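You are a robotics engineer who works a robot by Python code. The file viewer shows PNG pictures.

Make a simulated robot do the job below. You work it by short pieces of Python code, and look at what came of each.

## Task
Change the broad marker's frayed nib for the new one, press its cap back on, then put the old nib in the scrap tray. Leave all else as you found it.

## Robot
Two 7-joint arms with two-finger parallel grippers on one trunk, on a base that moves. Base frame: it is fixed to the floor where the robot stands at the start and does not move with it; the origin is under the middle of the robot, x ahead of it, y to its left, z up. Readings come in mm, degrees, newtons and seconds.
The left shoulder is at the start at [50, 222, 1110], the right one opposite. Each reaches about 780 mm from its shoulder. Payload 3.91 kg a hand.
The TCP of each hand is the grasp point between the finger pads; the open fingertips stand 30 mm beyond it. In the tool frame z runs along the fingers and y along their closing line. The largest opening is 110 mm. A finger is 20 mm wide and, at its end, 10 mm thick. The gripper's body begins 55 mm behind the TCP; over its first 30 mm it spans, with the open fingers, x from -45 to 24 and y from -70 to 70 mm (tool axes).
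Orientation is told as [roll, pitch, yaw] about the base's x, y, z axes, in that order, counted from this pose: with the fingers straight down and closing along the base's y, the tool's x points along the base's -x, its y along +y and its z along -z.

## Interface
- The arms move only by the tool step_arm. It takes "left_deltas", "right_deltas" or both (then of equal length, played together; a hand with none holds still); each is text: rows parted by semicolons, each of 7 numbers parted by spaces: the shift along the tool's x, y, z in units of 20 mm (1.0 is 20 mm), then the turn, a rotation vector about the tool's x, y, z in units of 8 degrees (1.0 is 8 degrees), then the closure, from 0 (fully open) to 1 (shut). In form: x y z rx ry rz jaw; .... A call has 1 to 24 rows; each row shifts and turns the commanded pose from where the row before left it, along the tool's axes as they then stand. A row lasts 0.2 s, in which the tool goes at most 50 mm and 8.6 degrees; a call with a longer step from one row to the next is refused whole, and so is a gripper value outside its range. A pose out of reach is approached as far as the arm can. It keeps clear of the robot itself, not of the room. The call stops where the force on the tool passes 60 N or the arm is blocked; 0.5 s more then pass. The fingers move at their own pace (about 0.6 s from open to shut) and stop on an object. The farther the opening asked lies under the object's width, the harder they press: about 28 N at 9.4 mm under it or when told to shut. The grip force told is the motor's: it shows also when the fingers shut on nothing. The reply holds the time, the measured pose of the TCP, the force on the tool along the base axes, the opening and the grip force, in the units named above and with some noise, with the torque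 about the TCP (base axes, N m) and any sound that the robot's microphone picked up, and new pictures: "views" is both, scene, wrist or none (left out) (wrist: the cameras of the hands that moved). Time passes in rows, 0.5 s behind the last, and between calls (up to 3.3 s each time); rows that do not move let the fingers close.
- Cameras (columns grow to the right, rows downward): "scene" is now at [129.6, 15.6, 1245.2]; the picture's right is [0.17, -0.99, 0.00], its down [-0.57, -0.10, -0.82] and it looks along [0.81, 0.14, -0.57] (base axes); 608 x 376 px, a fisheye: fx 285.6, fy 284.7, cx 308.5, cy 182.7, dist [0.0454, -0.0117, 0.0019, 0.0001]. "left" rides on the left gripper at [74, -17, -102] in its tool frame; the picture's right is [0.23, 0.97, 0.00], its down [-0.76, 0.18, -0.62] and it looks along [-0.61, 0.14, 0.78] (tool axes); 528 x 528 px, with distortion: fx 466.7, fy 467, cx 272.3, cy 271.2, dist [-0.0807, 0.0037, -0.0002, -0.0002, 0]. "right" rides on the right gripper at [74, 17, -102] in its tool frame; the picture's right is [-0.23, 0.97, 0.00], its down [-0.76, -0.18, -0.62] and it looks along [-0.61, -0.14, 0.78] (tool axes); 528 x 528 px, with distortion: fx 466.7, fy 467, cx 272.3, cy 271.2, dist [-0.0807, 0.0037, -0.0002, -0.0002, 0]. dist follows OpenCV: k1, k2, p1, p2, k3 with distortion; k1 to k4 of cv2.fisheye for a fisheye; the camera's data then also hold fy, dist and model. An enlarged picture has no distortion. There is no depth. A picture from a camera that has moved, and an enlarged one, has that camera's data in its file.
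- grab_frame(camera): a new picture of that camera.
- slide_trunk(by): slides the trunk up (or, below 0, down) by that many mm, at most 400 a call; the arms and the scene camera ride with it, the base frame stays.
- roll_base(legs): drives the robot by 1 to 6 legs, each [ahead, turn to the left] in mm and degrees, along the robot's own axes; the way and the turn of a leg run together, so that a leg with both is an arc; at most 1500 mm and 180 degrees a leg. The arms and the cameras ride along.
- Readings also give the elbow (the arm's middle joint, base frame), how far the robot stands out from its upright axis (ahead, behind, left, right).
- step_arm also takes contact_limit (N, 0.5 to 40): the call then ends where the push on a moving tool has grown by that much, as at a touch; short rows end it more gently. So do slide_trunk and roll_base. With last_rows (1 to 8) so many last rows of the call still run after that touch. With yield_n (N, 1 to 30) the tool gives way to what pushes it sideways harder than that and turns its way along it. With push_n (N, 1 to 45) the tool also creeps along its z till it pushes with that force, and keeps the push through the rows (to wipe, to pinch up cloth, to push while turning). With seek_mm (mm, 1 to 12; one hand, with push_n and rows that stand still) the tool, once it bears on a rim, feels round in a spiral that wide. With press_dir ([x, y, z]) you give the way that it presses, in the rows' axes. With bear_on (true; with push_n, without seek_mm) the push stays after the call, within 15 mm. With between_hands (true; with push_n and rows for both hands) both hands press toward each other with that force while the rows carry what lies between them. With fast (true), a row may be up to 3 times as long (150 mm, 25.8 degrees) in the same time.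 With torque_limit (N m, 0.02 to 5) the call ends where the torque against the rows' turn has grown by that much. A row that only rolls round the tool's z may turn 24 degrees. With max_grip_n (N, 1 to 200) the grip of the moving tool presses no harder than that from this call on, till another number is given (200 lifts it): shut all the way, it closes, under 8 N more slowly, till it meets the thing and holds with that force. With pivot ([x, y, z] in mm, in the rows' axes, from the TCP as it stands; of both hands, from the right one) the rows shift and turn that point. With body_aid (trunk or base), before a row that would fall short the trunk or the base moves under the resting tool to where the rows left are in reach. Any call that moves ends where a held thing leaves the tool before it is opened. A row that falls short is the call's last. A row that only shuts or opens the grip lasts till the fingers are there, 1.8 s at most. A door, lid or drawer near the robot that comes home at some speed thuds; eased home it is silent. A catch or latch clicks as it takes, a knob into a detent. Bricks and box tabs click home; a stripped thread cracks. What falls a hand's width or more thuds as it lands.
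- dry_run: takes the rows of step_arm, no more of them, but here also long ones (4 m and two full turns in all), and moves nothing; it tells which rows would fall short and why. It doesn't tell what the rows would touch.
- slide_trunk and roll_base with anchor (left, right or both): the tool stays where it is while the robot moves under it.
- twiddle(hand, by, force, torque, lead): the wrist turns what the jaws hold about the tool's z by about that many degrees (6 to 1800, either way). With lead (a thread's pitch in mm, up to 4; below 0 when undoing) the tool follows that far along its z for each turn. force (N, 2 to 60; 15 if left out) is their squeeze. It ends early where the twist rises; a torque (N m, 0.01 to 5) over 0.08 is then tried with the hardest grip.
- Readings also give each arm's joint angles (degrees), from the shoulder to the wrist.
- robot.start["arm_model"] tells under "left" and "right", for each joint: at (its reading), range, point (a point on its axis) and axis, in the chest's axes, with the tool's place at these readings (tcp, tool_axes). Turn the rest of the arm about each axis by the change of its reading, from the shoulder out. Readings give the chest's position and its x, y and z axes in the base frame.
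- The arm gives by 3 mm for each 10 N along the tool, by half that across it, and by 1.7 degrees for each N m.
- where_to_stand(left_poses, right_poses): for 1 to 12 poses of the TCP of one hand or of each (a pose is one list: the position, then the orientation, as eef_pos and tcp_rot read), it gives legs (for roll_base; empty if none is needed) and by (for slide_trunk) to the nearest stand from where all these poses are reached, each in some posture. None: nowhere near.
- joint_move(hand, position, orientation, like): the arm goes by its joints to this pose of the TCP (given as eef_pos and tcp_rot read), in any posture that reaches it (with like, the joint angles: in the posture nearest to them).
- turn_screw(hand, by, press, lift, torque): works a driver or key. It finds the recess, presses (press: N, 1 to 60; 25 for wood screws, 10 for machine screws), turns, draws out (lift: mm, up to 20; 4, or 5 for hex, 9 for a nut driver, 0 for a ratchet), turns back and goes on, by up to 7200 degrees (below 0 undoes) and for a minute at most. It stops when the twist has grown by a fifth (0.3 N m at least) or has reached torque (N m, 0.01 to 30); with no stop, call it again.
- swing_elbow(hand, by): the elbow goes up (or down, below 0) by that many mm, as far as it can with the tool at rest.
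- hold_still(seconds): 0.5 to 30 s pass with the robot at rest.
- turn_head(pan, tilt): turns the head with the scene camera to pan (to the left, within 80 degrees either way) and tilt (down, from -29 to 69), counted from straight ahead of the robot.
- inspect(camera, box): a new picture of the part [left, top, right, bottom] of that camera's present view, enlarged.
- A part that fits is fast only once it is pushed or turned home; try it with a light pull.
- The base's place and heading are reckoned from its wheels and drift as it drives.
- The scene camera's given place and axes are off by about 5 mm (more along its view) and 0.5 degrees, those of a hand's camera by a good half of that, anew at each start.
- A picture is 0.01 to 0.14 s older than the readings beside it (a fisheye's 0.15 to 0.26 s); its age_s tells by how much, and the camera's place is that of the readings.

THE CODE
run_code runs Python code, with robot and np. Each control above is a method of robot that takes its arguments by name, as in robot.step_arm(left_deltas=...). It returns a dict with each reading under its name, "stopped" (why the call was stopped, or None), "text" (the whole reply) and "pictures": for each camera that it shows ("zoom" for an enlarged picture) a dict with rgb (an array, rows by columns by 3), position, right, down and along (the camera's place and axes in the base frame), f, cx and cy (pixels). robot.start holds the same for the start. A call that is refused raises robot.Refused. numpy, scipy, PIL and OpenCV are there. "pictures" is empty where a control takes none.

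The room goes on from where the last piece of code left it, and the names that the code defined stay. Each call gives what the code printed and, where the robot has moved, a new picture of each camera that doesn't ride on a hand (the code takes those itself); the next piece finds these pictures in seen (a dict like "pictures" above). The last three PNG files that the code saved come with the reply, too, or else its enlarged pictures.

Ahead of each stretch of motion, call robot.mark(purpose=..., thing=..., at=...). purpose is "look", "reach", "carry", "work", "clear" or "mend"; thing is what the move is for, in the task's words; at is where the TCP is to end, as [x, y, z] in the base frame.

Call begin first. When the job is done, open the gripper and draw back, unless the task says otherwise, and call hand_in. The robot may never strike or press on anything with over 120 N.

Request:
begin()

```text
The code runs in /workdir/runs/start0.
t: 0.0
left_eef_pos: [299.6, 162.6, 1202.2]
left_tcp_rot: [0.0, 0.0, 0.0]
left_force: [0.2, -0.2, -0.4]
left_wrist_torque: [-0.05, 0.04, 0.0]
left_width: 110.1
left_finger_force: 0.2
left_joint angles: [140.2, 43.1, -92.4, 106.7, 135.9, -108.4, 70.7]
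left_elbow: [195.6, 412.9, 1286.7]
right_eef_pos: [481.8, -205.1, 1217.5]
right_tcp_rot: [0.0, 0.1, 0.0]
right_force: [-0.4, 0.1, 0.6]
right_wrist_torque: [-0.02, 0.03, -0.02]
right_width: 109.9
right_finger_force: 0.1
right_joint angles: [145.7, -23.5, 136.5, 60.8, -140.1, -102.2, -21.4]
right_elbow: [219.9, -117.0, 1332.0]
trunk travel left (down, up): [-352.0, 131.0]
robot x, y, heading: [1.3, 2.4, 0.1]
stands out: [528.0, 293.0, 471.0, 293.0]
chest position: [0.0, -0.3, 1109.8]
chest axes: [[1.0, 0.0, 0.0], [0.0, 1.0, 0.0], [0.0, 0.0, 1.0]]
head pan, tilt: [9.9, 35.0]
at 0 s; pictures: scene
```

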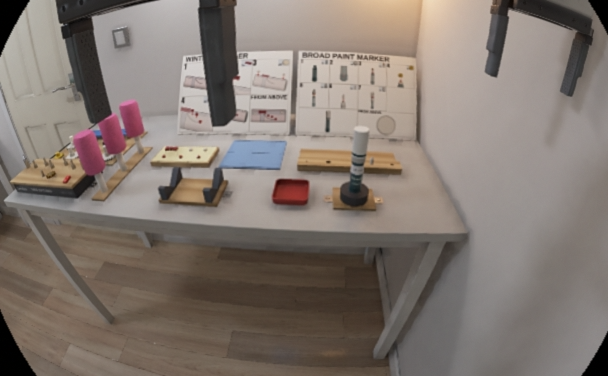

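```python
from PIL import Image
import json
def save(p,name): Image.fromarray(np.asarray(p['rgb']).astype(np.uint8)).save(name)
print(robot.start.keys())
s=robot.start['pictures']['scene']
print({k:v for k,v in s.items() if k!='rgb'})
for i,b in enumerate([[290,45,425,145],[290,115,410,220],[260,160,330,215]]):
    r=robot.inspect(camera='scene',box=b)
    z=r['pictures']['zoom']; save(z,f'z{i}.png'); print(z['rgb'].shape,{k:v for k,v in z.items() if k!='rgb'})
print(robot.start['arm_model'])
```

```text
dict_keys(['stopped', 'text', 't', 'left_eef_pos', 'left_tcp_rot', 'left_force', 'left_wrist_torque', 'left_width', 'left_finger_force', 'left_joint angles', 'left_elbow', 'right_eef_pos', 'right_tcp_rot', 'right_force', 'right_wrist_torque', 'right_width', 'right_finger_force', 'right_joint angles', 'right_elbow', 'trunk travel left (down, up)', 'robot x, y, heading', 'stands out', 'chest position', 'chest axes', 'head pan, tilt', 'pictures', 'arm_model'])
{'position': array([ 129.6,   15.6, 1245.2]), 'right': array([ 0.1721, -0.9851,  0.    ]), 'down': array([-0.5654, -0.0988, -0.8189]), 'along': array([ 0.8066,  0.1409, -0.574 ]), 'f': 285.6, 'cx': 308.5, 'cy': 182.7, 'fy': 284.7, 'dist': array([ 0.0454, -0.0117,  0.0019,  0.0001]), 'model': 'fisheye', 'age_s': 0.163}
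(608, 608, 3) {'position': array([ 129.6,   15.6, 1245.2]), 'right': array([ 0.1721, -0.9851,  0.    ]), 'down': array([-0.5654, -0.0988, -0.8189]), 'along': array([ 0.8066,  0.1409, -0.574 ]), 'f': 1141.6, 'cx': 79.4, 'cy': 693.3, 'age_s': 0.163}
(608, 608, 3) {'position': array([ 129.6,   15.6, 1245.2]), 'right': array([ 0.1721, -0.9851,  0.    ]), 'down': array([-0.5654, -0.0988, -0.8189]), 'along': array([ 0.8066,  0.1409, -0.574 ]), 'f': 1377.4, 'cx': 90.9, 'cy': 382.6, 'age_s': 0.163}
(608, 608, 3) {'position': array([ 129.6,   15.6, 1245.2]), 'right': array([ 0.1721, -0.9851,  0.    ]), 'down': array([-0.5654, -0.0988, -0.8189]), 'along': array([ 0.8066,  0.1409, -0.574 ]), 'f': 2268.1, 'cx': 413.3, 'cy': 264.8, 'age_s': 0.163}
{'left': {'at': [140.23, 43.08, -92.37, 106.66, 135.85, -108.4, 70.67], 'range': [[-66.0, 170.0], [-23.0, 147.0], [-147.0, 147.0], [2.0, 144.0], [-164.0, 164.0], [-115.0, 115.0], [-172.0, 172.0]], 'point': [[50.0, 157.8, 0.0], [50.0, 222.2, 0.0], [91.7, 283.2, 50.1], [198.4, 410.9, 177.0], [239.1, 337.4, 219.8], [300.7, 162.1, 281.7], [300.7, 162.1, 226.7]], 'axis': [[0.0, -1.0, 0.0], [-0.7686, 0.0, 0.6397], [-0.4672, -0.6831, -0.5614], [0.7499, 0.0302, -0.6608], [-0.3148, 0.8949, -0.3164], [-0.9434, -0.3318, 0.0001], [-0.0001, 0.0008, 1.0]], 'slides': [False, False, False, False, False, False, False], 'tcp': [300.7, 162.0, 91.7], 'tool_axes': [[-1.0, -0.0008, -0.0001], [-0.0008, 1.0, -0.0008], [0.0001, -0.0008, -1.0]]}, 'right': {'at': [145.72, -23.48, 136.48, 60.8, -140.11, -102.18, -21.39], 'range': [[-66.0, 170.0], [-23.0, 147.0], [-147.0, 147.0], [2.0, 144.0], [-164.0, 164.0], [-115.0, 115.0], [-172.0, 172.0]], 'point': [[50.0, -157.8, 0.0], [50.0, -222.2, 0.0], [96.1, -186.7, 67.7], [218.8, -116.3, 221.9], [304.4, -136.1, 256.3], [482.6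, -205.9, 297.7], [482.6, -205.9, 242.7]], 'axis': [[0.0, -1.0, 0.0], [0.8263, 0.0, -0.5633], [0.5166, 0.3985, 0.7578], [0.4061, 0.6651, -0.6266], [0.91, -0.3569, 0.211], [-0.365, -0.931, -0.0002], [0.0001, 0.0002, -1.0]], 'slides': [False, False, False, False, False, False, False], 'tcp': [482.6, -205.9, 107.7], 'tool_axes': [[-1.0, 0.0004, -0.0001], [0.0004, 1.0, 0.0002], [0.0001, 0.0002, -1.0]]}}
at 0 s; pictures: z0.png, z1.png, z2.png
```

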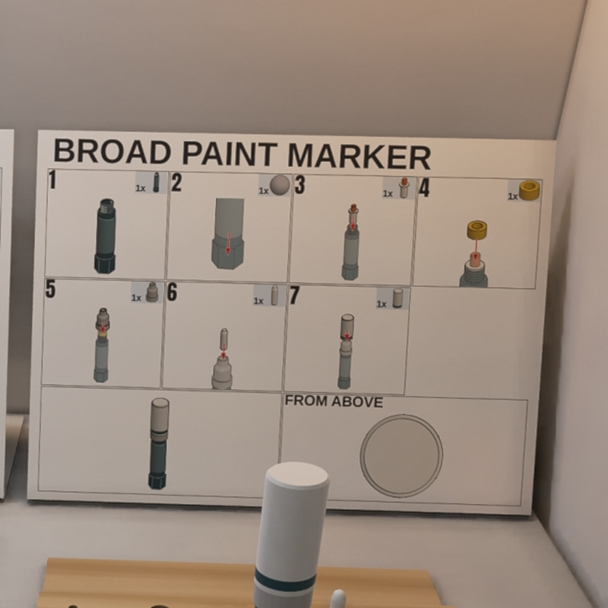

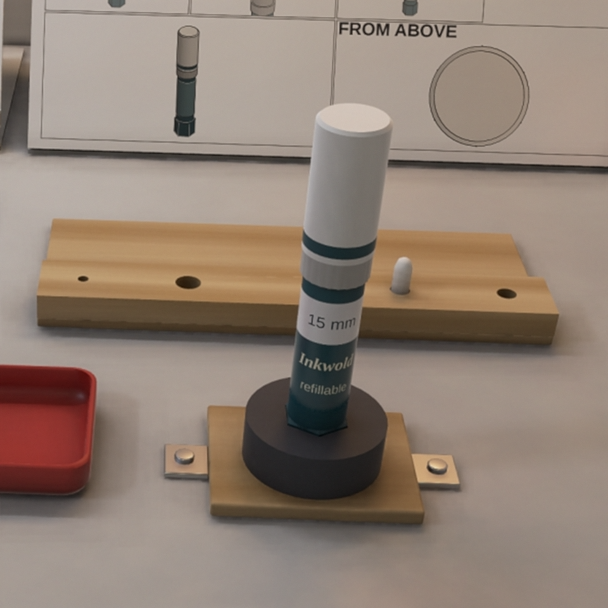

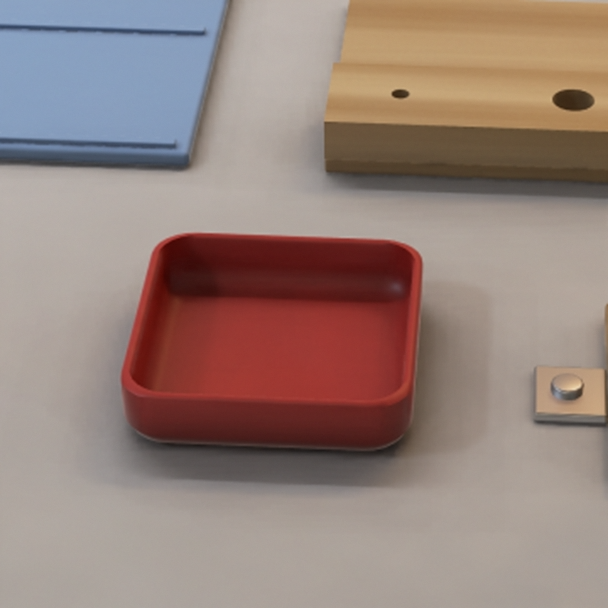

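```python
for i,b in enumerate([[298,80,358,140],[325,60,395,115],[335,120,395,180]]):
    r=robot.inspect(camera='scene',box=b)
    z=r['pictures']['zoom']; save(z,f'z{i}.png'); print(z['rgb'].shape,{k:v for k,v in z.items() if k!='rgb'})
```

```text
(608, 608, 3) {'position': array([ 129.6,   15.6, 1245.2]), 'right': array([ 0.1721, -0.9851,  0.    ]), 'down': array([-0.5654, -0.0988, -0.8189]), 'along': array([ 0.8066,  0.1409, -0.574 ]), 'f': 2268.1, 'cx': 141.2, 'cy': 904.2, 'age_s': 0.163}
(608, 608, 3) {'position': array([ 129.6,   15.6, 1245.2]), 'right': array([ 0.1721, -0.9851,  0.    ]), 'down': array([-0.5654, -0.0988, -0.8189]), 'along': array([ 0.8066,  0.1409, -0.574 ]), 'f': 2245.7, 'cx': -132.6, 'cy': 1102.5, 'age_s': 0.163}
(608, 608, 3) {'position': array([ 129.6,   15.6, 1245.2]), 'right': array([ 0.1721, -0.9851,  0.    ]), 'down': array([-0.5654, -0.0988, -0.8189]), 'along': array([ 0.8066,  0.1409, -0.574 ]), 'f': 2268.1, 'cx': -159.8, 'cy': 574.9, 'age_s': 0.163}
at 0 s; pictures: z0.png, z1.png, z2.png
```

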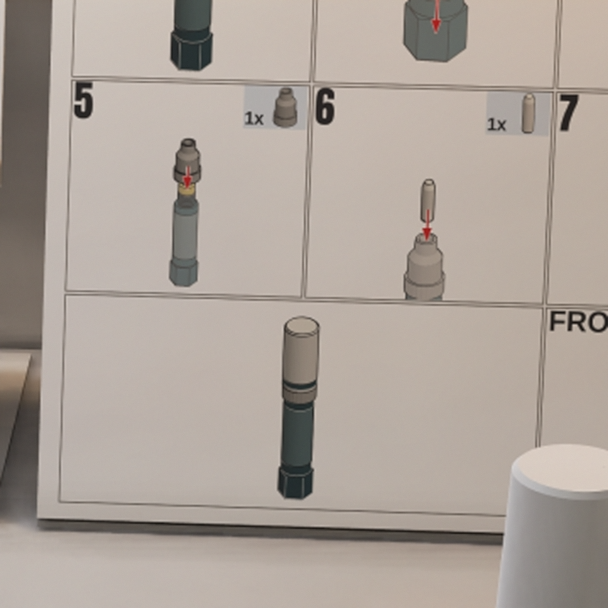

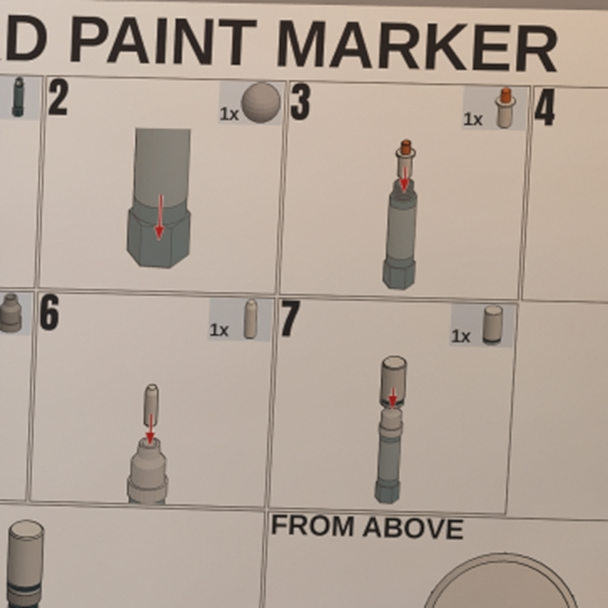

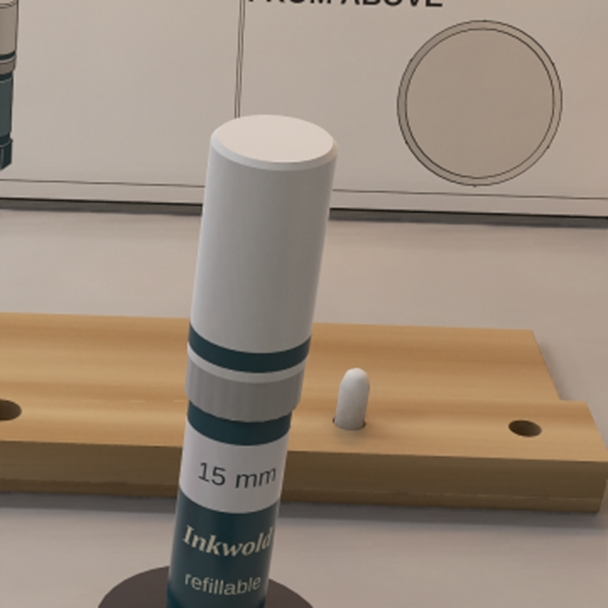

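```python
L0=robot.grab_frame(camera='left')['pictures']['left']; save(L0,'l.png')
R0=robot.grab_frame(camera='right')['pictures']['right']; save(R0,'r.png')
for p in (L0,R0): print({k:v for k,v in p.items() if k!='rgb'})
z=robot.inspect(camera='scene',box=[0,40,300,260])['pictures']['zoom']; save(z,'z0.png')
```

```text
{'position': array([ 226.9,  144.3, 1302.8]), 'right': array([-2.289e-01,  9.735e-01, -1.000e-04]), 'down': array([0.7618, 0.1792, 0.6227]), 'along': array([ 0.6061,  0.1425, -0.7825]), 'f': 466.7, 'cx': 272.3, 'cy': 271.2, 'fy': 467.0, 'dist': array([-0.0807,  0.0037, -0.0002, -0.0002,  0.    ]), 'model': 'radial', 'age_s': 0.027}
{'position': array([ 409. , -187.4, 1321.3]), 'right': array([2.277e-01, 9.737e-01, 4.000e-04]), 'down': array([ 0.7616, -0.1784,  0.6231]), 'along': array([ 0.6068, -0.1416, -0.7822]), 'f': 466.7, 'cx': 272.3, 'cy': 271.2, 'fy': 467.0, 'dist': array([-0.0807,  0.0037, -0.0002, -0.0002,  0.    ]), 'model': 'radial', 'age_s': 0.026}
at 0 s; pictures: l.png, r.png, z0.png
```

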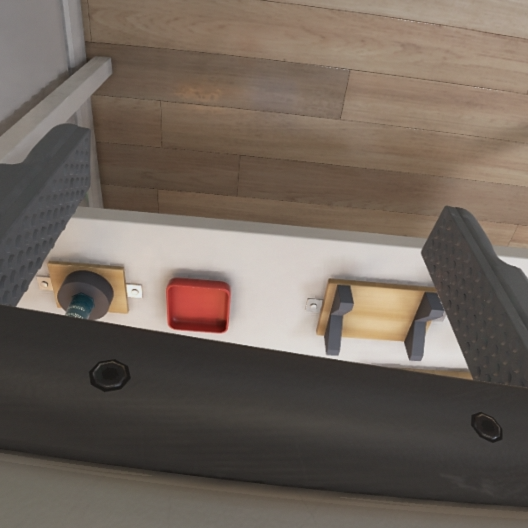

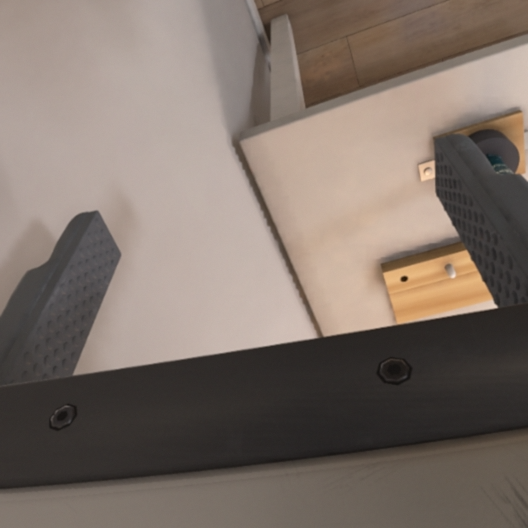

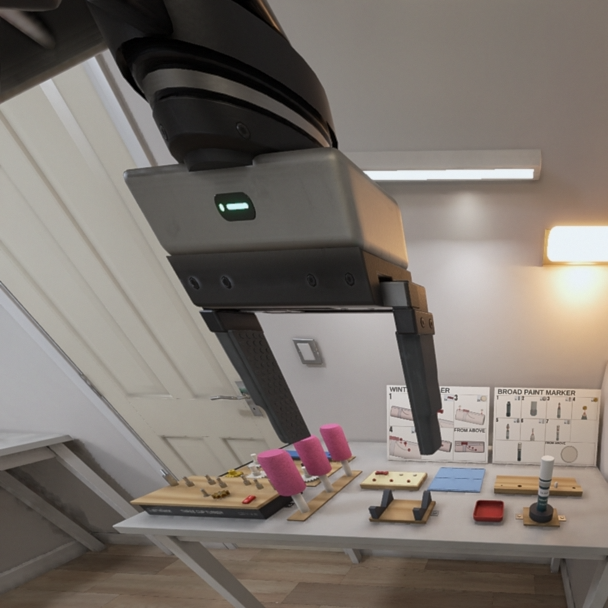

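```python
import cv2
from scipy.spatial.transform import Rotation as Rot
def ray(p,u,v):
    f=p['f']; fy=p.get('fy',f)
    K=np.array([[f,0,p['cx']],[0,fy,p['cy']],[0,0,1.]])
    pt=np.array([[[u,v]]],float)
    if p.get('model')=='fisheye': x,y=cv2.fisheye.undistortPoints(pt,K,np.array(p['dist'],float))[0,0]
    elif 'dist' in p: x,y=cv2.undistortPoints(pt,K,np.array(p['dist'],float))[0,0]
    else: x,y=(u-p['cx'])/f,(v-p['cy'])/fy
    d=x*np.array(p['right'])+y*np.array(p['down'])+np.array(p['along'])
    return np.array(p['position'],float),d/np.linalg.norm(d)
def proj(p,X):
    X=np.atleast_2d(np.array(X,float))-p['position']
    c=np.stack([X@p['right'],X@p['down'],X@p['along']],1)
    f=p['f']; fy=p.get('fy',f)
    K=np.array([[f,0,p['cx']],[0,fy,p['cy']],[0,0,1.]])
    if p.get('model')=='fisheye': o=cv2.fisheye.projectPoints(c[None],np.zeros(3),np.zeros(3),K,np.array(p['dist'],float))[0]
    else: o=cv2.projectPoints(c,np.zeros(3),np.zeros(3),K,np.array(p.get('dist',np.zeros(5)),float))[0]
    return o.reshape(-1,2).squeeze()
def tri(*obs):
    A=np.zeros((3,3));b=np.zeros(3);rs=[ray(*o) for o in obs]
    for o,d in rs:
        M=np.eye(3)-np.outer(d,d);A+=M;b+=M@o
    X=np.linalg.solve(A,b)
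    return X.round(1),[round(float(np.linalg.norm(np.cross(X-o,d))),1) for o,d in rs]
def onz(p,u,v,z):
    o,d=ray(p,u,v); return (o+d*(z-o[2])/d[2]).round(1)
def zoom(cam,box,name=None):
    z=robot.inspect(camera=cam,box=[int(round(x)) for x in box])['pictures']['zoom']
    if name: save(z,name)
    return z
ZL=zoom('left',[30,220,240,350],'z0.png')
ZR=zoom('right',[360,110,528,330],'z1.png')
ZS=zoom('scene',[265,100,410,230],'z2.png')
```

```text
at 0 s; pictures: z0.png, z1.png, z2.png
```

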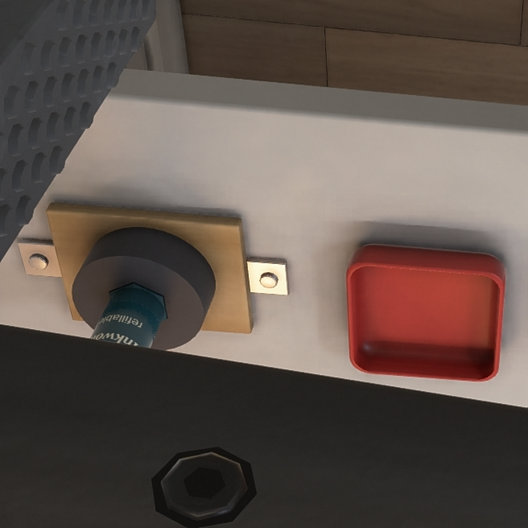

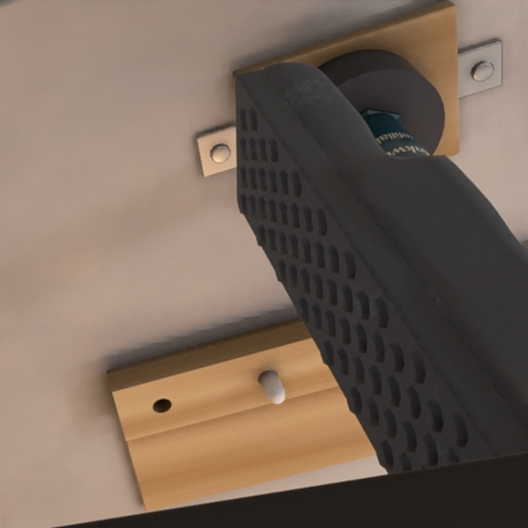

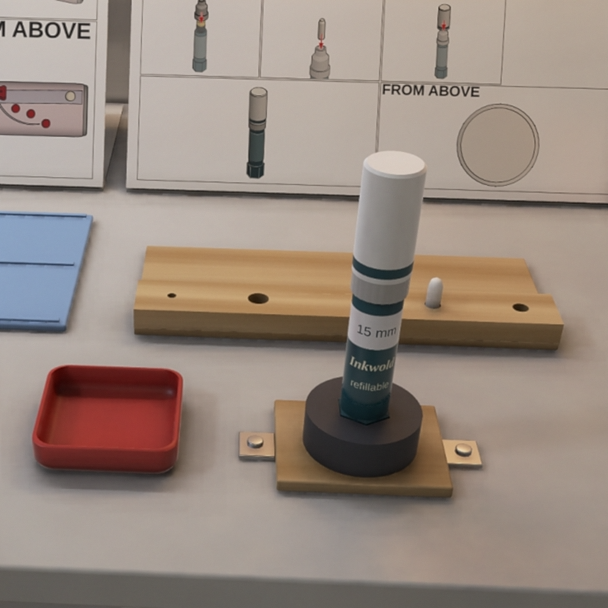

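```python
print('screwL',tri((ZL,269,280),(ZR,483,71),(ZS,255,440)), tri((ZL,269,280),(ZR,483,71)))
print('screwR',tri((ZL,37,262),(ZR,220,154),(ZS,463.5,448.5)),tri((ZL,37,262),(ZR,220,154)))
print('hole',tri((ZR,162,406),(ZS,521,307.5)))
print('nib base',tri((ZR,268,378),(ZS,433,305)))
print('nib top',tri((ZR,278,399),(ZS,435.5,279)))
print('rack front R top',tri((ZR,111,391),(ZS,563,325)),'bot',tri((ZR,108,371),(ZS,558,348)),'back',tri((ZR,148,511),(ZS,526,259)))
print('board FL top',tri((ZL,242,218),(ZR,456,7),(ZS,276,480)))
print('tray rim',tri((ZL,347,270),(ZS,176,451)))
```

```text
screwL (array([676.1,  59.8, 821.1]), [3.8, 0.7, 4.3]) (array([674.2,  57.1, 826. ]), [0.1, 0.1])
screwR (array([691. , -64.7, 821.3]), [4.3, 1.2, 4.7]) (array([688.1, -66. , 828.3]), [0.3, 0.3])
hole (array([ 844. , -103.8,  830. ]), [0.9, 0.9])
nib base (array([837.2, -43. , 829.7]), [0.7, 0.7])
nib top (array([836.7, -42.8, 850.2]), [0.2, 0.2])
rack front R top (array([ 827.8, -131.5,  828.1]), [0.4, 0.4]) bot (array([ 826.1, -130.6,  810.8]), [1.2, 1.2]) back (array([ 942.9, -116.1,  816.9]), [1.8, 1.8])
board FL top (array([639.5,  43.3, 820.3]), [3.8, 2.4, 3.6])
tray rim (array([643.2, 102.9, 834.7]), [5.4, 5.4])
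at 0 s; pictures: none, as the robot has not moved
```

```python
S0=robot.start['pictures']['scene']
Image.fromarray(S0['rgb']).resize((1824,1128),Image.LANCZOS).save('s.png')
print('table corner',tri((R0,240,141),(S0,468,234)))
for uv in [(468,234),(300,227),(100,217),(6,200),(417,142)]: print(uv,onz(S0,*uv,815))
for uv in [(240,141),(322,335),(520,48)]: print(uv,onz(R0,*uv,818))
for uv in [(392,372),(377,262)]: print('floor',uv,onz(S0,*uv,0))
def onvert(p,u,v,xy):
    o,d=ray(p,u,v); t=((np.array(xy)-o[:2])@d[:2])/(d[:2]@d[:2]); return (o+t*d).round(1)
for n,uv in dict(top=(394,164),capbot=(383,273),collarbot=(380,293),socket=(364,410)).items(): print(n,onvert(ZS,*uv,(683,-3)))
ZW=zoom('scene',[350,200,520,376],'z0.png')
```

```text
table corner (array([ 611.2, -276.3,  802.9]), [3.3, 3.3])
(468, 234) [ 595.9 -270.8  815. ]
(300, 227) [566.2 110.5 815. ]
(100, 217) [486.8 629.3 815. ]
(6, 200) [ 441.5 1168.2  815. ]
(417, 142) [1045.5 -210.8  815. ]
(240, 141) [ 607.4 -271.2  818. ]
(322, 335) [ 940.2 -232.2  818. ]
(520, 48) [571.3  37.3 818. ]
floor (392, 372) [ 557.7 -269.3    0. ]
floor (377, 262) [1181.8 -189.6    0. ]
top [ 6.8310e+02 -6.0000e-01  1.0013e+03]
capbot [683.   -1.5 937.2]
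collarbot [683.1  -1.2 924.4]
socket [683.1   0.  843.6]
at 0 s; pictures: s.png, z0.png
```

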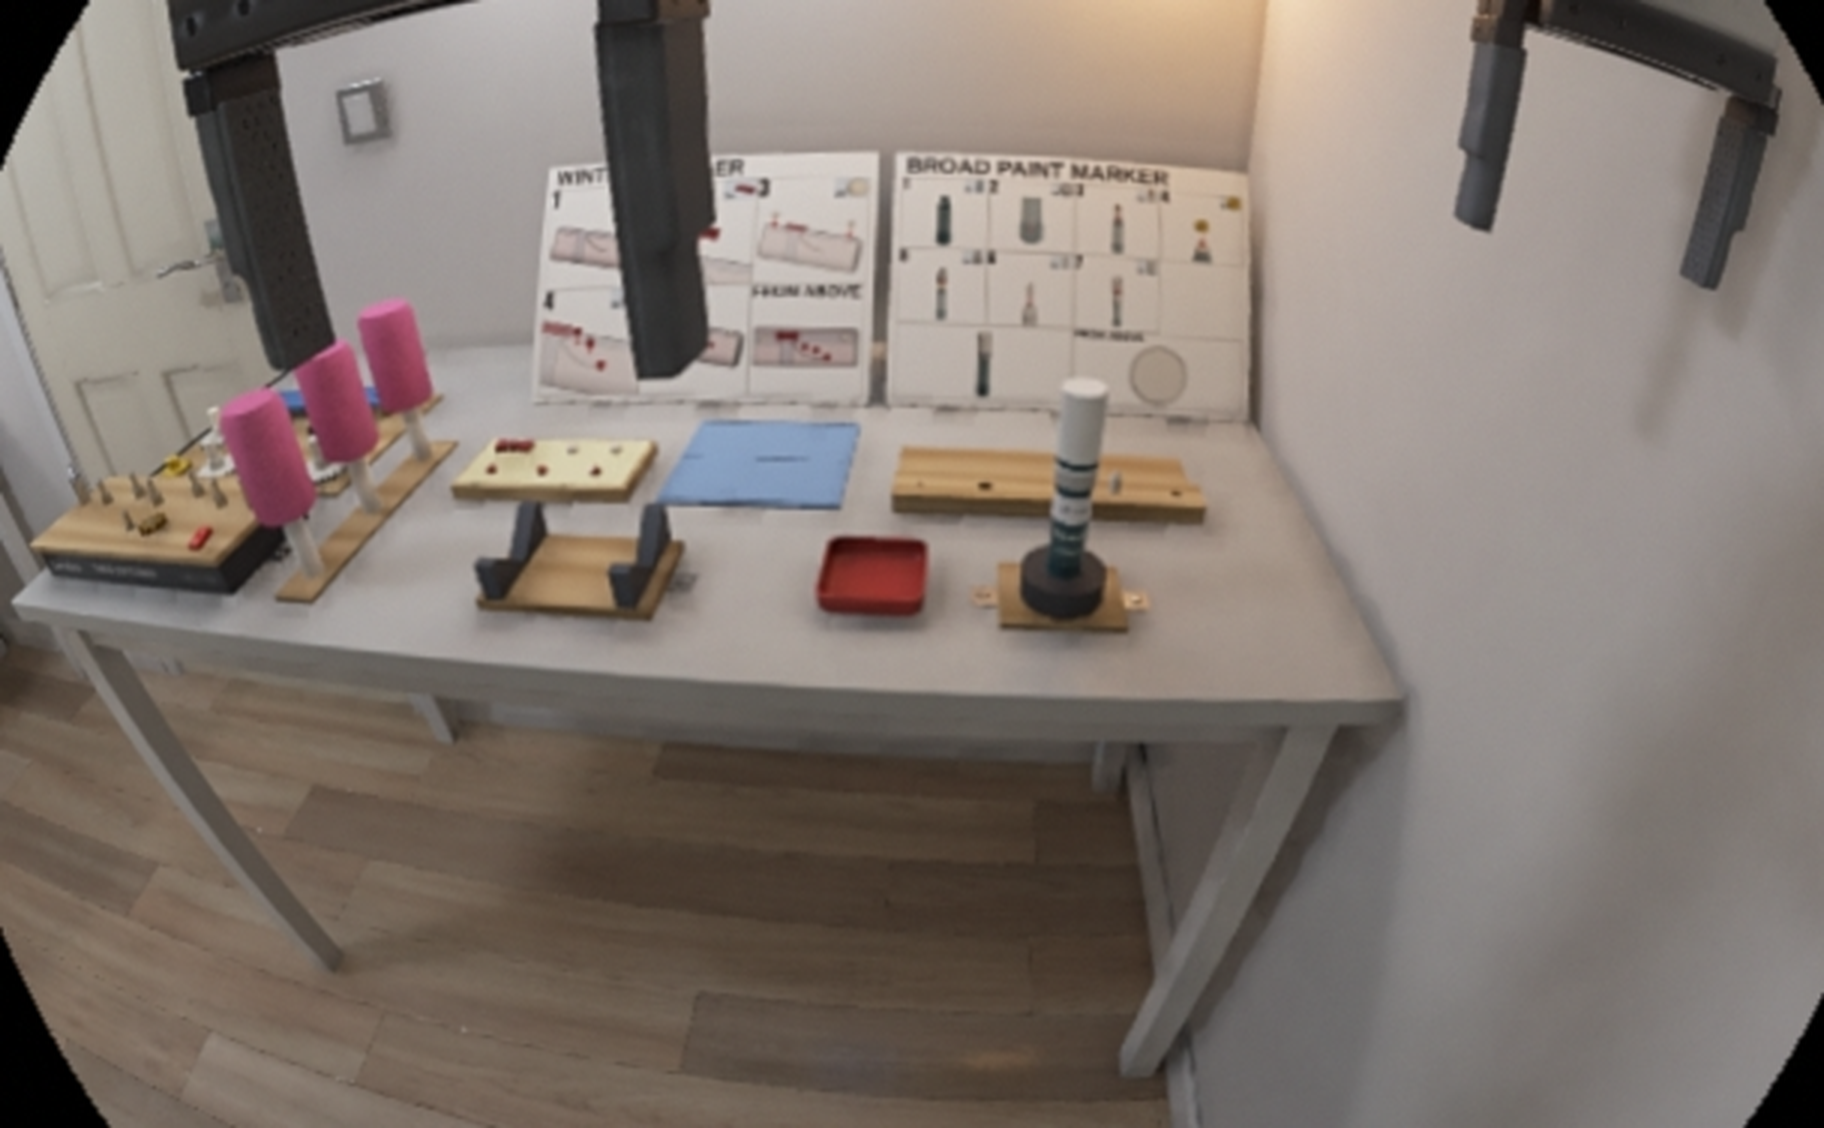

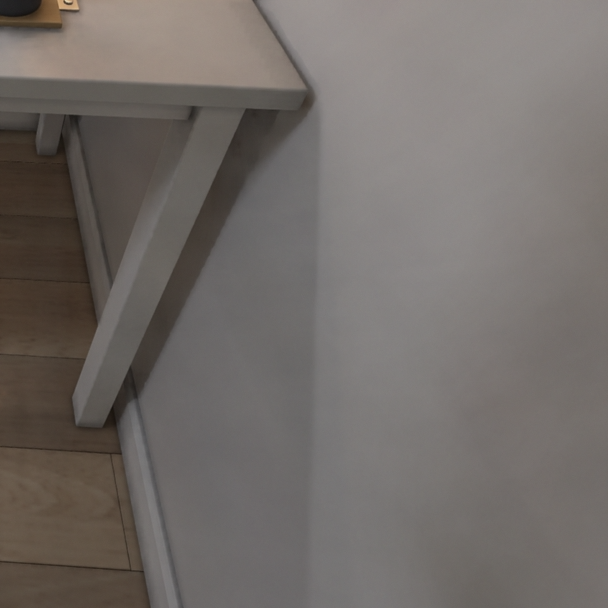

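```python
from scipy.optimize import least_squares
AM=robot.start['arm_model']
R00=np.diag([-1.,1,-1])
def rpy2R(r): return Rot.from_euler('xyz',r,degrees=True).as_matrix()@R00
def R2rpy(R): return Rot.from_matrix(R@R00.T).as_euler('xyz',degrees=True)
def fk(h,q):
    m=AM[h]; R=np.eye(3); t=np.zeros(3); pts=[]
    for i in range(7):
        p=np.array(m['point'][i]); a=np.array(m['axis'][i]); a=a/np.linalg.norm(a)
        pts.append(R@p+t)
        Ri=Rot.from_rotvec(a*np.radians(q[i]-m['at'][i])).as_matrix()
        t=R@(p-Ri@p)+t; R=R@Ri
    return R@np.array(m['tcp'])+t, R@np.array(m['tool_axes']).T, np.array(pts)
def ik(h,P,Rm,q0,w=0.02):
    lo,hi=np.array(AM[h]['range']).T
    q0=np.clip(q0,lo+1e-3,hi-1e-3)
    def f(q):
        p,R,_=fk(h,q); return np.r_[p-P,200*Rot.from_matrix(R@Rm.T).as_rotvec(),w*(q-q0)]
    s=least_squares(f,q0,bounds=(lo,hi)); return s.x,np.linalg.norm(s.fun[:6])
def Rz(a): return Rot.from_euler('z',a,degrees=True).as_matrix()
def side(head,tilt):
    h=np.array([np.cos(np.radians(head)),np.sin(np.radians(head)),0]);t=np.radians(tilt)
    z=h*np.cos(t)-np.array([0,0,1])*np.sin(t); x=h*np.sin(t)+np.array([0,0,1])*np.cos(t)
    return np.stack([x,np.cross(z,x),z],1)
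np.set_printoptions(suppress=True,precision=2,linewidth=160)
rng=np.random.default_rng(0)
def sols(h,P,Rm,n=14):
    lo,hi=np.array(AM[h]['range']).T
    out=[]
    for k in range(n):
        q0=np.array(AM[h]['at']) if k==0 else rng.uniform(lo,hi)
        q,e=ik(h,np.array(P,float),Rm,q0)
        if e<1: print(k,q.round(0),'elbow',fk(h,q)[2][3].round(0))
# chest frame, robot at table u=200, v=60
print('R marker');sols('right',[477,-142,990-1110],rpy2R([0,0,0]))
print('R nib');sols('right',[626,-199,865-1110],rpy2R([0,0,0]))
print('L barrel');sols('left',[477,-142,885-1110],side(-55,15))
print(R2rpy(side(-48,15)))
print(robot.where_to_stand(left_poses=[[682,-4,885,*R2rpy(side(-48,15))]],right_poses=[[682,-4,990,0,0,6],[682,-4,1070,0,0,6],[837,-43,865,0,0,6],[844,-104,865,0,0,6],[672,140,870,0,0,6]])['text'])
```

```text
R marker
7 [  87.   32.  -73.   91.  -92.  106. -122.] elbow [ 311. -366.   -6.]
8 [ 111.   33. -106.   91.  -73.   85. -125.] elbow [ 296. -366.   87.]
10 [  77.   29.  -59.   91.   78. -115.   56.] elbow [ 315. -350.  -48.]
R nib
0 [  94.  -11.  139.   27. -136.  -75.   -7.] elbow [ 345. -178.    8.]
1 [ 75.   6. -40.  27.  40. -95.  11.] elbow [ 341. -242.  -64.]
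4 [ 75.   6. -41.  27.  41. -95.  11.] elbow [ 341. -242.  -64.]
5 [ 72.   0. -12.  27.  11. -98.   5.] elbow [ 339. -220.  -75.]
7 [  90.   10. -113.   27.  -70.   80. -165.] elbow [ 346. -255.  -10.]
10 [ 71.  -2.  -3.  27.   2. -98.   3.] elbow [ 338. -212.  -76.]
11 [ 94. -12. 134.  27.  48.  75. 172.] elbow [ 344. -175.    6.]
12 [ 91. -14. 120.  27.  63.  78. 170.] elbow [ 343. -168.   -5.]
L barrel
0 [  72.   15. -103.   95.  164.   29.   95.] elbow [327. 281. -93.]
2 [  24.    0.  -44.   95. -152.   37.  -10.] elbow [ 186.  210. -265.]
5 [ 25.   1. -45.  95.  28. -37. 172.] elbow [ 189.  214. -264.]
7 [ 18.  -7. -36.  95.  30. -42. 157.] elbow [ 158.  176. -274.]
8 [  9. -23. -21.  95.  29. -52. 134.] elbow [ 113.   99. -265.]
9 [ 25.   1. -45.  95.  28. -37. 172.] elbow [ 189.  214. -264.]
11 [  72.   15. -103.   95.  164.   29.   95.] elbow [327. 281. -94.]
12 [  37.   10.  -61.   95. -159.   30.   17.] elbow [ 236.  257. -231.]
13 [   9.  -23.  -21.   95. -151.   52.  -46.] elbow [ 113.   99. -265.]
[ -0.  75. 132.]
legs: [[0.0, 11.3], [382.4, 0.0], [0.0, -11.3]]
by: 0.0
at 0 s; pictures: scene
```

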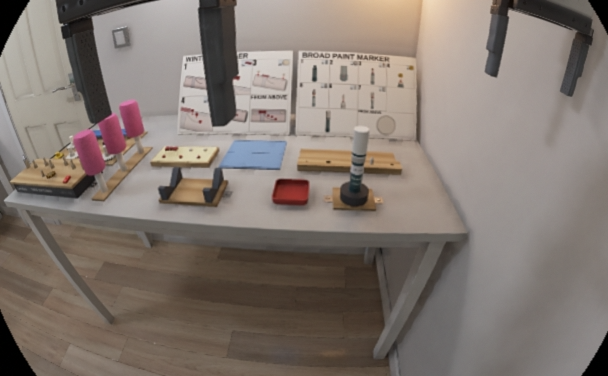

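```python
def margin(h,q):
    lo,hi=np.array(AM[h]['range']).T; return np.minimum(q-lo,hi-q).min()
def ikm(h,P,Rm,q0):
    lo,hi=np.array(AM[h]['range']).T
    q0=np.clip(q0,lo+1e-3,hi-1e-3)
    def f(q):
        p,R,_=fk(h,q); m=np.minimum(q-lo,hi-q)
        return np.r_[p-P,200*Rot.from_matrix(R@Rm.T).as_rotvec(),0.02*np.maximum(0,25-m),0.002*(q-q0)]
    s=least_squares(f,q0,bounds=(lo,hi),max_nfev=60); return s.x,np.linalg.norm(s.fun[:6])
TA=6.6
W=dict(cap=[682,-4,990],capup=[682,-4,1070],nib=[837,-43,868],hole=[844,-104,868],tray=[672,140,865])
def tochest(P,st): return Rz(-st[2])@(np.array(P,float)-[st[0],st[1],st[3]])
for u,v,hd,tz in [(220,150,0,1110),(180,130,12,1110),(150,100,20,1110),(160,140,20,1110),(160,140,20,1060),(130,100,28,1080)]:
    b=Rz(TA)@[u,v,0]; st=(b[0],b[1],hd+TA,tz); print('stand',u,v,hd,tz,np.round(st))
    for n,P in W.items():
        q,e=ikm('right',tochest(P,st),rpy2R([0,0,-20]),np.array(AM['right']['at']))
        el=Rz(hd)@fk('right',q)[2][3]+[u,v,tz]
        print('  ',n,q.round(0),round(e,1),'m',round(margin('right',q)),'elbow uv',el.round(0))
    q,e=ikm('left',tochest([682,-4,885],st),side(-50-hd,15),np.array([72,15,-103,60,120,-20,95.]))
    print('   L',q.round(0),round(e,1),(Rz(hd)@fk('left',q)[2][3]+[u,v,tz]).round(0))
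```

```text
stand 220 150 0 1110 [ 201.  174.    7. 1110.]
   cap [ 137.  -23.  147.   94. -134.  -67.  -17.] 23.0 m 0 elbow uv [ 473.   34. 1301.]
   capup [ 145.  -23.  147.   89. -141.  -76.  -12.] 15.5 m 0 elbow uv [ 442.   34. 1330.]
   nib [  96.  -10.  125.   41. -120.  -74.   -5.] 0.0 m 13 elbow uv [ 566.  -38. 1129.]
   hole [  93.   -1.  123.   33. -120.  -76.   -7.] 0.0 m 22 elbow uv [ 568.  -86. 1117.]
   tray [ 103.  -23.  147.   51. -132.  -81.    9.] 98.5 m 0 elbow uv [ 545.   34. 1156.]
   L [  77.   -5. -112.   84.  164.   41.  108.] 7.0 [ 556.  328. 1037.]
stand 180 130 12 1110 [ 164.  150.   19. 1110.]
   cap [ 135.  -22.  138.  100. -131.  -63.  -29.] 0.0 m 1 elbow uv [ 458.   65. 1297.]
   capup [ 143.  -22.  136.   94. -139.  -74.  -24.] 0.0 m 1 elbow uv [ 433.   57. 1325.]
   nib [  97.    0.  123.   44. -119.  -73.  -18.] 0.0 m 23 elbow uv [ 569.  -32. 1133.]
   hole [  95.    9.  122.   38. -120.  -75.  -21.] 0.0 m 25 elbow uv [ 573.  -79. 1124.]
   tray [ 114.  -23.  147.   79. -125.  -64.  -13.] 51.8 m 0 elbow uv [ 508.   81. 1209.]
   L [ 32. -23. -53.  66.  21. -28. 172.] 0.3 [359. 261. 889.]
stand 150 100 20 1110 [ 138.  117.   27. 1110.]
   cap [ 134.  -17.  134.   99. -132.  -63.  -34.] 0.0 m 6 elbow uv [ 452.   53. 1299.]
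   capup [ 142.  -17.  132.   93. -140.  -73.  -29.] 0.0 m 6 elbow uv [ 426.   43. 1327.]
   nib [  97.    7.  122.   44. -120.  -73.  -24.] 0.0 m 25 elbow uv [ 566.  -40. 1133.]
   hole [  95.   15.  122.   38. -121.  -74.  -28.] 0.0 m 25 elbow uv [ 571.  -85. 1126.]
   tray [ 117.  -23.  147.   85. -125.  -56.  -17.] 20.5 m 0 elbow uv [ 477.   96. 1221.]
   L [ 49. -23. -71.  53.  47. -17. 172.] 4.2 [360. 271. 940.]
stand 160 140 20 1110 [ 143.  157.   27. 1110.]
   cap [ 135.  -13.  132.  102. -133.  -61.  -40.] 0.0 m 10 elbow uv [ 469.   73. 1307.]
   capup [ 141.  -15.  127.   96. -139.  -73.  -36.] 0.0 m 8 elbow uv [ 444.   73. 1328.]
   nib [  98.   10.  122.   47. -120.  -72.  -30.] 0.0 m 25 elbow uv [ 578.  -16. 1138.]
   hole [  96.   20.  122.   39. -121.  -74.  -32.] 0.0 m 25 elbow uv [ 580.  -66. 1127.]
   tray [ 120.  -23.  147.   95. -122.  -51.  -25.] 8.0 m 0 elbow uv [ 481.  133. 1235.]
   L [ 52. -23. -78.  53.  54. -12. 172.] 30.1 [376. 312. 948.]
stand 160 140 20 1060 [ 143.  157.   27. 1060.]
   cap [ 140.  -13.  131.   98. -139.  -67.  -36.] 0.0 m 10 elbow uv [ 449.   66. 1278.]
   capup [ 145.  -14.  126.   90. -143.  -80.  -33.] 0.0 m 9 elbow uv [ 430.   64. 1292.]
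   nib [ 104.    9.  122.   48. -124.  -75.  -29.] 0.0 m 25 elbow uv [ 573.  -16. 1120.]
   hole [ 103.   19.  122.   40. -126.  -77.  -32.] 0.0 m 25 elbow uv [ 577.  -65. 1110.]
   tray [ 127.  -23.  147.   96. -128.  -55.  -22.] 9.2 m 0 elbow uv [ 464.  127. 1215.]
   L [ 56. -23. -75.  57.  56. -17. 172.] 31.7 [387. 316. 915.]
stand 130 100 28 1080 [ 118.  114.   35. 1080.]
   cap [ 137.  -10.  127.   99. -137.  -65.  -42.] 0.0 m 13 elbow uv [ 448.   56. 1289.]
   capup [ 143.  -11.  124.   91. -143.  -77.  -38.] 0.0 m 12 elbow uv [ 424.   48. 1310.]
   nib [ 102.   16.  122.   47. -124.  -74.  -35.] 0.0 m 25 elbow uv [ 569.  -28. 1129.]
   hole [ 101.   25.  122.   41. -126.  -75.  -38.] 0.0 m 25 elbow uv [ 574.  -75. 1120.]
   tray [ 120.  -23.  139.   94. -120.  -56.  -30.] 0.0 m 0 elbow uv [ 450.  136. 1207.]
   L [ 62. -23. -87.  56.  69. -10. 172.] 46.7 [342. 312. 957.]
at 0 s; pictures: none, as the robot has not moved
```

```python
def rows_between(P0,R0_,P1,R1,jaw,n=None,step=40,ang=8,j0=None):
    P0=np.array(P0,float);P1=np.array(P1,float)
    rv=Rot.from_matrix(R0_.T@R1).as_rotvec()
    if n is None: n=int(max(1,np.ceil(np.linalg.norm(P1-P0)/step),np.ceil(np.degrees(np.linalg.norm(rv))/ang)))
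    out=[];R=R0_.copy()
    for i in range(n):
        j=jaw if j0 is None else j0+(jaw-j0)*(i+1)/n
        out.append([*(R.T@(P1-P0)/n/20),*(np.degrees(rv)/n/8),j]); R=R@Rot.from_rotvec(rv/n).as_matrix()
    return out
def fmt(rows): return '; '.join(' '.join(f'{x:.4f}' for x in r) for r in rows)
st0=robot.start
for u,v,hd,tz in [(150,100,20,1110),(160,120,22,1110),(170,100,26,1110)]:
    b=Rz(TA)@[u,v,0]; st=(b[0],b[1],hd+TA,tz); print('stand',u,v,hd,tz,np.round(st))
    for hh in (-60,-75,-90):
        # follow path
        q=np.array(AM['left']['at']); P0,Ra,_=fk('left',q); Rb=side(hh-hd,15); P1=tochest([682,-4,885],st)
        rv=Rot.from_matrix(Ra.T@Rb).as_rotvec(); em=0
        for s in np.linspace(0,1,12):
            q,e=ikm('left',P0+(P1-P0)*s,Ra@Rot.from_rotvec(rv*s).as_matrix(),q); em=max(em,e)
        print('   L',hh,round(np.degrees(np.linalg.norm(rv))),q.round(0),round(em,1),round(e,1),(Rz(hd)@fk('left',q)[2][3]+[u,v,tz]).round(0))
    Rr=rpy2R([0,0,45-hd]); rows=[];P=st0['right_eef_pos'];R=rpy2R(st0['right_tcp_rot'])
    for X in ([682,-4,1070],[682,-4,990],[682,-4,1070],[690,-127,1000],[690,-127,880],[682,-4,1070],[844,-104,950],[844,-104,868],[837,-43,868],[682,-4,1070],[672,140,865]):
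        X=tochest(X,st); rows+=rows_between(P,R,X,Rr,0.5,n=1);P=X;R=Rr
    print(robot.dry_run(right_deltas=fmt(rows))['text'])
    Rb=side(-75-hd,15); P1=tochest([682,-4,885],st); Pm=P1-Rb[:,2]*90
    rows=rows_between(st0['left_eef_pos'],rpy2R(st0['left_tcp_rot']),Pm,Rb,0.4,n=4)+rows_between(Pm,Rb,P1,Rb,0.4,n=1)
    print(robot.dry_run(left_deltas=fmt(rows))['text'])
```

```text
stand 150 100 20 1110 [ 138.  117.   27. 1110.]
   L -60 119 [ 62. -23. -88.  45. 120. -12. 121.] 0.0 0.0 [389. 282. 987.]
   L -75 108 [ 66. -23. -90.  38. 148. -29.  93.] 16.7 16.7 [ 395.  282. 1001.]
   L -90 99 [ 68. -23. -90.  35. 151. -42.  88.] 42.6 42.6 [ 398.  284. 1009.]
right hand would fall short: row 1, 2, 3, 4, 5, 6, 7, 8, 9, 10, 11 (row 1: joint 2, 3 at its end (1 is at the shoulder); short by 1194.0 mm and 24.0 degrees; no clear posture reaches the last pose from here; with body_aid the robot looks for a place from which the rows are in reach)
left hand would fall short: row 2, 3, 4, 5 (row 2: the arm is stretched; short by 39.0 mm and 3.0 degrees; no clear posture reaches the last pose from here; with body_aid the robot looks for a place from which the rows are in reach)
stand 160 120 22 1110 [ 145.  138.   29. 1110.]
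   L -60 117 [ 61. -23. -90.  51.  99.  -9. 142.] 17.1 17.1 [390. 307. 983.]
   L -75 107 [ 64. -23. -90.  45. 140. -23. 100.] 31.3 31.3 [396. 310. 994.]
   L -90 98 [ 66. -23. -90.  41. 147. -37.  91.] 54.7 54.7 [ 399.  311. 1002.]
right hand would fall short: row 1, 2, 3, 4, 5, 6, 7, 8, 9, 10, 11 (row 1: joint 2, 3 at its end (1 is at the shoulder); short by 1199.0 mm and 21.0 degrees; no clear posture reaches the last pose from here; with body_aid the robot looks for a place from which the rows are in reach)
left hand would fall short: row 2, 3, 4, 5 (row 2: the arm is stretched; short by 37.0 mm and 3.0 degrees; no clear posture reaches the last pose from here; with body_aid the robot looks for a place from which the rows are in reach)
stand 170 100 26 1110 [ 157.  119.   33. 1110.]
   L -60 114 [ 60. -23. -90.  54. 101. -10. 138.] 16.1 16.1 [384. 302. 978.]
   L -75 104 [ 63. -23. -90.  48. 138. -25. 101.] 31.2 31.2 [390. 305. 990.]
   L -90 95 [ 65. -23. -90.  44. 145. -38.  92.] 55.2 55.2 [394. 307. 998.]
right hand would fall short: row 1, 2, 3, 4, 5, 6, 7, 8, 9, 10, 11 (row 1: joint 2, 3 at its end (1 is at the shoulder); short by 1202.0 mm and 18.0 degrees; no clear posture reaches the last pose from here; with body_aid the robot looks for a place from which the rows are in reach)
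left hand would fall short: row 2, 3, 4, 5 (row 2: the arm is stretched; short by 35.0 mm and 2.0 degrees; no clear posture reaches the last pose from here; with body_aid the robot looks for a place from which the rows are in reach)
at 0 s; pictures: scene
```

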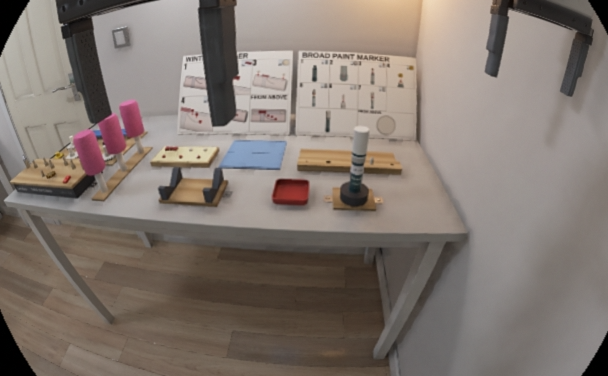

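```python
import itertools,time
t0=time.time();res=[]
for u,v,hd,tz in itertools.product([150,180,210],[40,80,120],[8,14,20],[1110,1030,960]):
    b=Rz(TA)@[u,v,0]; st=(b[0],b[1],hd+TA,tz); ms=[];ok=True
    for n in ('cap','hole','nib','capup'):
        q,e=ikm('right',tochest(W[n],st),rpy2R([0,0,45-hd]),np.array([135,-15,130,80,-135,-70,0.]))
        ms.append(margin('right',q)-e)
        if e>1: ok=False;break
    if not ok: continue
    q,e=ikm('left',tochest([682,-4,885],st),side(-65-hd,15),np.array([72,-10,-100,60,140,-20,105.]))
    ms.append(margin('left',q)-e)
    res.append((min(ms),u,v,hd,tz,np.round(ms),q.round(0)))
res.sort(key=lambda r:-r[0])
for r in res[:16]: print(r)
print(time.time()-t0)
```

```text
(np.float64(4.039472676972029), 150, 80, 20, 960, array([ 4., 25., 25.,  8.,  7.]), array([ 89., -16., -94.,  60., 130., -15., 139.]))
(np.float64(3.802967835879037), 150, 80, 20, 1030, array([ 4., 25., 25.,  4.,  6.]), array([ 78., -17., -93.,  56., 131., -14., 126.]))
(np.float64(3.732180045660236), 150, 120, 14, 1030, array([ 4., 10., 25.,  5.,  7.]), array([ 80., -16., -97.,  57., 125.,  -8., 138.]))
(np.float64(3.180908181776618), 150, 80, 20, 1110, array([ 4., 25., 25.,  4.,  3.]), array([ 65., -20., -90.,  45., 139., -18., 103.]))
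(np.float64(2.9822187408641136), 150, 120, 14, 1110, array([ 3.,  5., 24.,  4.,  4.]), array([ 66., -19., -91.,  46., 138., -12., 108.]))
(np.float64(2.80068310586379), 180, 120, 20, 960, array([ 4., 25., 25.,  7.,  3.]), array([  95.,  -20., -102.,   63.,  133.,   -6.,  147.]))
(np.float64(2.671253071885946), 180, 120, 20, 1030, array([ 5., 24., 24.,  4.,  3.]), array([ 80., -20., -98.,  60., 116.,  -7., 147.]))
(np.float64(1.9002660469517032), 210, 120, 20, 1110, array([ 6., 24., 22.,  2.,  4.]), array([  70.,  -19., -104.,   61.,  139.,   -1.,  117.]))
(np.float64(1.504769479961849), 180, 120, 14, 1110, array([ 2., 24., 23.,  2.,  9.]), array([  69.,  -14., -100.,   59.,  136.,   -3.,  118.]))
(np.float64(1.4893337586015163), 180, 120, 14, 1030, array([ 2., 25., 22.,  1.,  9.]), array([  88.,  -14., -108.,   68.,  140.,    2.,  136.]))
(np.float64(1.3325149668231275), 180, 120, 14, 960, array([ 1., 25., 24.,  5.,  9.]), array([ 101.,  -14., -109.,   71.,  141.,    2.,  148.]))
(np.float64(1.0009217566325734), 150, 80, 14, 960, array([ 1.,  6., 20.,  6., 15.]), array([  95.,   -8., -102.,   68.,  139.,   -7.,  139.]))
(np.float64(0.9384230042962305), 180, 80, 20, 1110, array([ 2., 24., 22.,  1.,  9.]), array([ 66., -14., -94.,  59., 129., -10., 117.]))
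(np.float64(0.5897135843338125), 150, 40, 20, 960, array([ 1., 25., 24.,  5., 15.]), array([ 90.,  -8., -95.,  66., 136., -15., 134.]))
(np.float64(0.5670778806956017), 180, 120, 20, 1110, array([ 7., 24., 24.,  5.,  1.]), array([ 64., -22., -93.,  50., 128., -11., 116.]))
(np.float64(0.35915643377215006), 210, 120, 20, 1030, array([ 2., 24., 22.,  0.,  4.]), array([  90.,  -19., -109.,   70.,  140.,    4.,  137.]))
10.530648469924927
at 0 s; pictures: none, as the robot has not moved
```

```python
def tc(P,st): return tochest(P,st)+[0,0,1110]
def test(u,v,hd,tz,hh=-65,tilt=15):
    b=Rz(TA)@[u,v,0]; st=(b[0],b[1],hd+TA,tz); print('stand',u,v,hd,tz,np.round(st))
    Rr=rpy2R([0,0,45-hd]); rows=[];P=st0['right_eef_pos'];R=rpy2R(st0['right_tcp_rot'])
    for X in ([682,-4,1070],[682,-4,975],[682,-4,1070],[690,-127,1000],[690,-127,880],[682,-4,1070],[844,-104,950],[844,-104,868],[837,-43,868],[682,-4,1070],[672,140,865]):
        X=tc(X,st); rows+=rows_between(P,R,X,Rr,0.5,n=1);P=X;R=Rr
    print(robot.dry_run(right_deltas=fmt(rows))['text'])
    Rb=side(hh-hd,tilt); P1=tc([682,-4,885],st); Pm=P1-Rb[:,2]*90
    rows=rows_between(st0['left_eef_pos'],rpy2R(st0['left_tcp_rot']),Pm,Rb,0.4,n=4)+rows_between(Pm,Rb,P1,Rb,0.4,n=1)
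    print(robot.dry_run(left_deltas=fmt(rows))['text'])
    X=tc([682,-4,1070],st)
    rr=rows_between(st0['right_eef_pos'],rpy2R(st0['right_tcp_rot']),X,Rr,0.5,n=5)
    for k in range(10): rr.append([0,0,0.5,0,0,0,0.6]); rows.append([0,0,0,0,0,0,0.7])
    print('both',robot.dry_run(left_deltas=fmt(rows),right_deltas=fmt(rr))['text'])
for a in [(220,150,0,1110),(160,110,17,1110),(160,110,17,1030),(160,110,17,960),(170,120,20,1030)]: test(*a)
```

```text
stand 220 150 0 1110 [ 201.  174.    7. 1110.]
right hand would fall short: row 1, 2, 3, 6, 10, 11 (row 1: joint 2, 3 at its end (1 is at the shoulder); short by 85.0 mm and 26.0 degrees; another posture of the arm reaches the last pose; with body_aid the robot looks for a place from which the rows are in reach)
every row is in reach
both right hand would fall short: row 3, 4, 5, 6, 7, 8, 9, 10, 11, 12, 13, 14, 15 (row 3: joint 2, 3 at its end (1 is at the shoulder); short by 23.0 mm and 7.0 degrees; another posture of the arm reaches the last pose; with body_aid the robot looks for a place from which the rows are in reach)
stand 160 110 17 1110 [ 146.  128.   24. 1110.]
right hand would fall short: row 11 (row 11: the arm would meet the robot's body; short by 124.0 mm and 0.0 degrees; another posture of the arm reaches the last pose; with body_aid the robot looks for a place from which the rows are in reach)
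every row is in reach
both every row is in reach
stand 160 110 17 1030 [ 146.  128.   24. 1030.]
right hand would fall short: row 11 (row 11: joint 2, 3 at its end (1 is at the shoulder); short by 103.0 mm and 0.0 degrees; another posture of the arm reaches the last pose; with body_aid the robot looks for a place from which the rows are in reach)
every row is in reach
both every row is in reach
stand 160 110 17 960 [146. 128.  24. 960.]
right hand would fall short: row 7, 11 (row 7: the arm is stretched; short by 12.0 mm and 0.0 degrees; another posture of the arm reaches the last pose; with body_aid the robot looks for a place from which the rows are in reach)
every row is in reach
both every row is in reach
stand 170 120 20 1030 [ 155.  139.   27. 1030.]
right hand would fall short: row 11 (row 11: joint 2, 3 at its end (1 is at the shoulder); short by 72.0 mm and 0.0 degrees; another posture of the arm reaches the last pose; with body_aid the robot looks for a place from which the rows are in reach)
every row is in reach
both every row is in reach
at 0 s; pictures: scene
```

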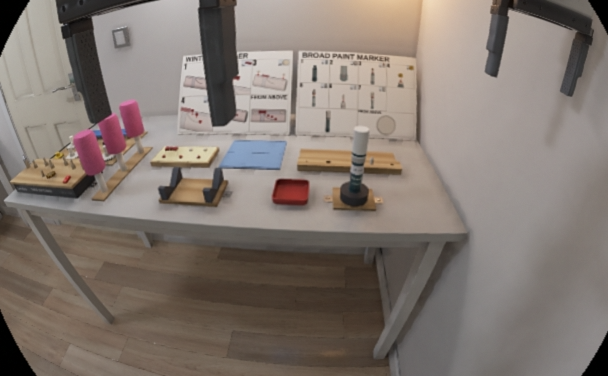

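```python
test(170,115,19,1110,hh=-62,tilt=12)
robot.mark(purpose='look',thing='the way to the broad marker',at=[481.8,-205.1,1217.5])
r=robot.turn_head(pan=-42,tilt=42)
S1=r['pictures']['scene']; print(r['text'])
```

```text
stand 170 115 19 1110 [ 156.  134.   26. 1110.]
right hand would fall short: row 11 (row 11: the arm would meet the robot's body; short by 107.0 mm and 0.0 degrees; another posture of the arm reaches the last pose; with body_aid the robot looks for a place from which the rows are in reach)
every row is in reach
both every row is in reach
t: 1.2
left_eef_pos: [299.6, 162.6, 1202.2]
left_tcp_rot: [0.0, 0.0, 0.0]
left_force: [0.3, 0.0, -0.6]
left_wrist_torque: [0.03, 0.0, 0.04]
left_width: 110.1
left_finger_force: 0.0
left_joint angles: [140.2, 43.1, -92.4, 106.7, 135.9, -108.4, 70.7]
left_elbow: [195.6, 412.9, 1286.7]
right_eef_pos: [481.8, -205.1, 1217.5]
right_tcp_rot: [0.0, 0.1, 0.0]
right_force: [0.1, 0.4, 0.8]
right_wrist_torque: [0.0, -0.01, 0.01]
right_width: 109.9
right_finger_force: 0.1
right_joint angles: [145.7, -23.5, 136.5, 60.8, -140.1, -102.2, -21.4]
right_elbow: [219.9, -117.0, 1332.0]
trunk travel left (down, up): [-352.0, 131.0]
robot x, y, heading: [1.3, 2.4, 0.1]
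stands out: [528.0, 293.0, 471.0, 293.0]
chest position: [0.0, -0.3, 1109.8]
chest axes: [[1.0, 0.0, 0.0], [0.0, 1.0, 0.0], [0.0, 0.0, 1.0]]
head pan, tilt: [-11.8, 38.0]
cut short: leg 1
at 1 s; pictures: scene
```

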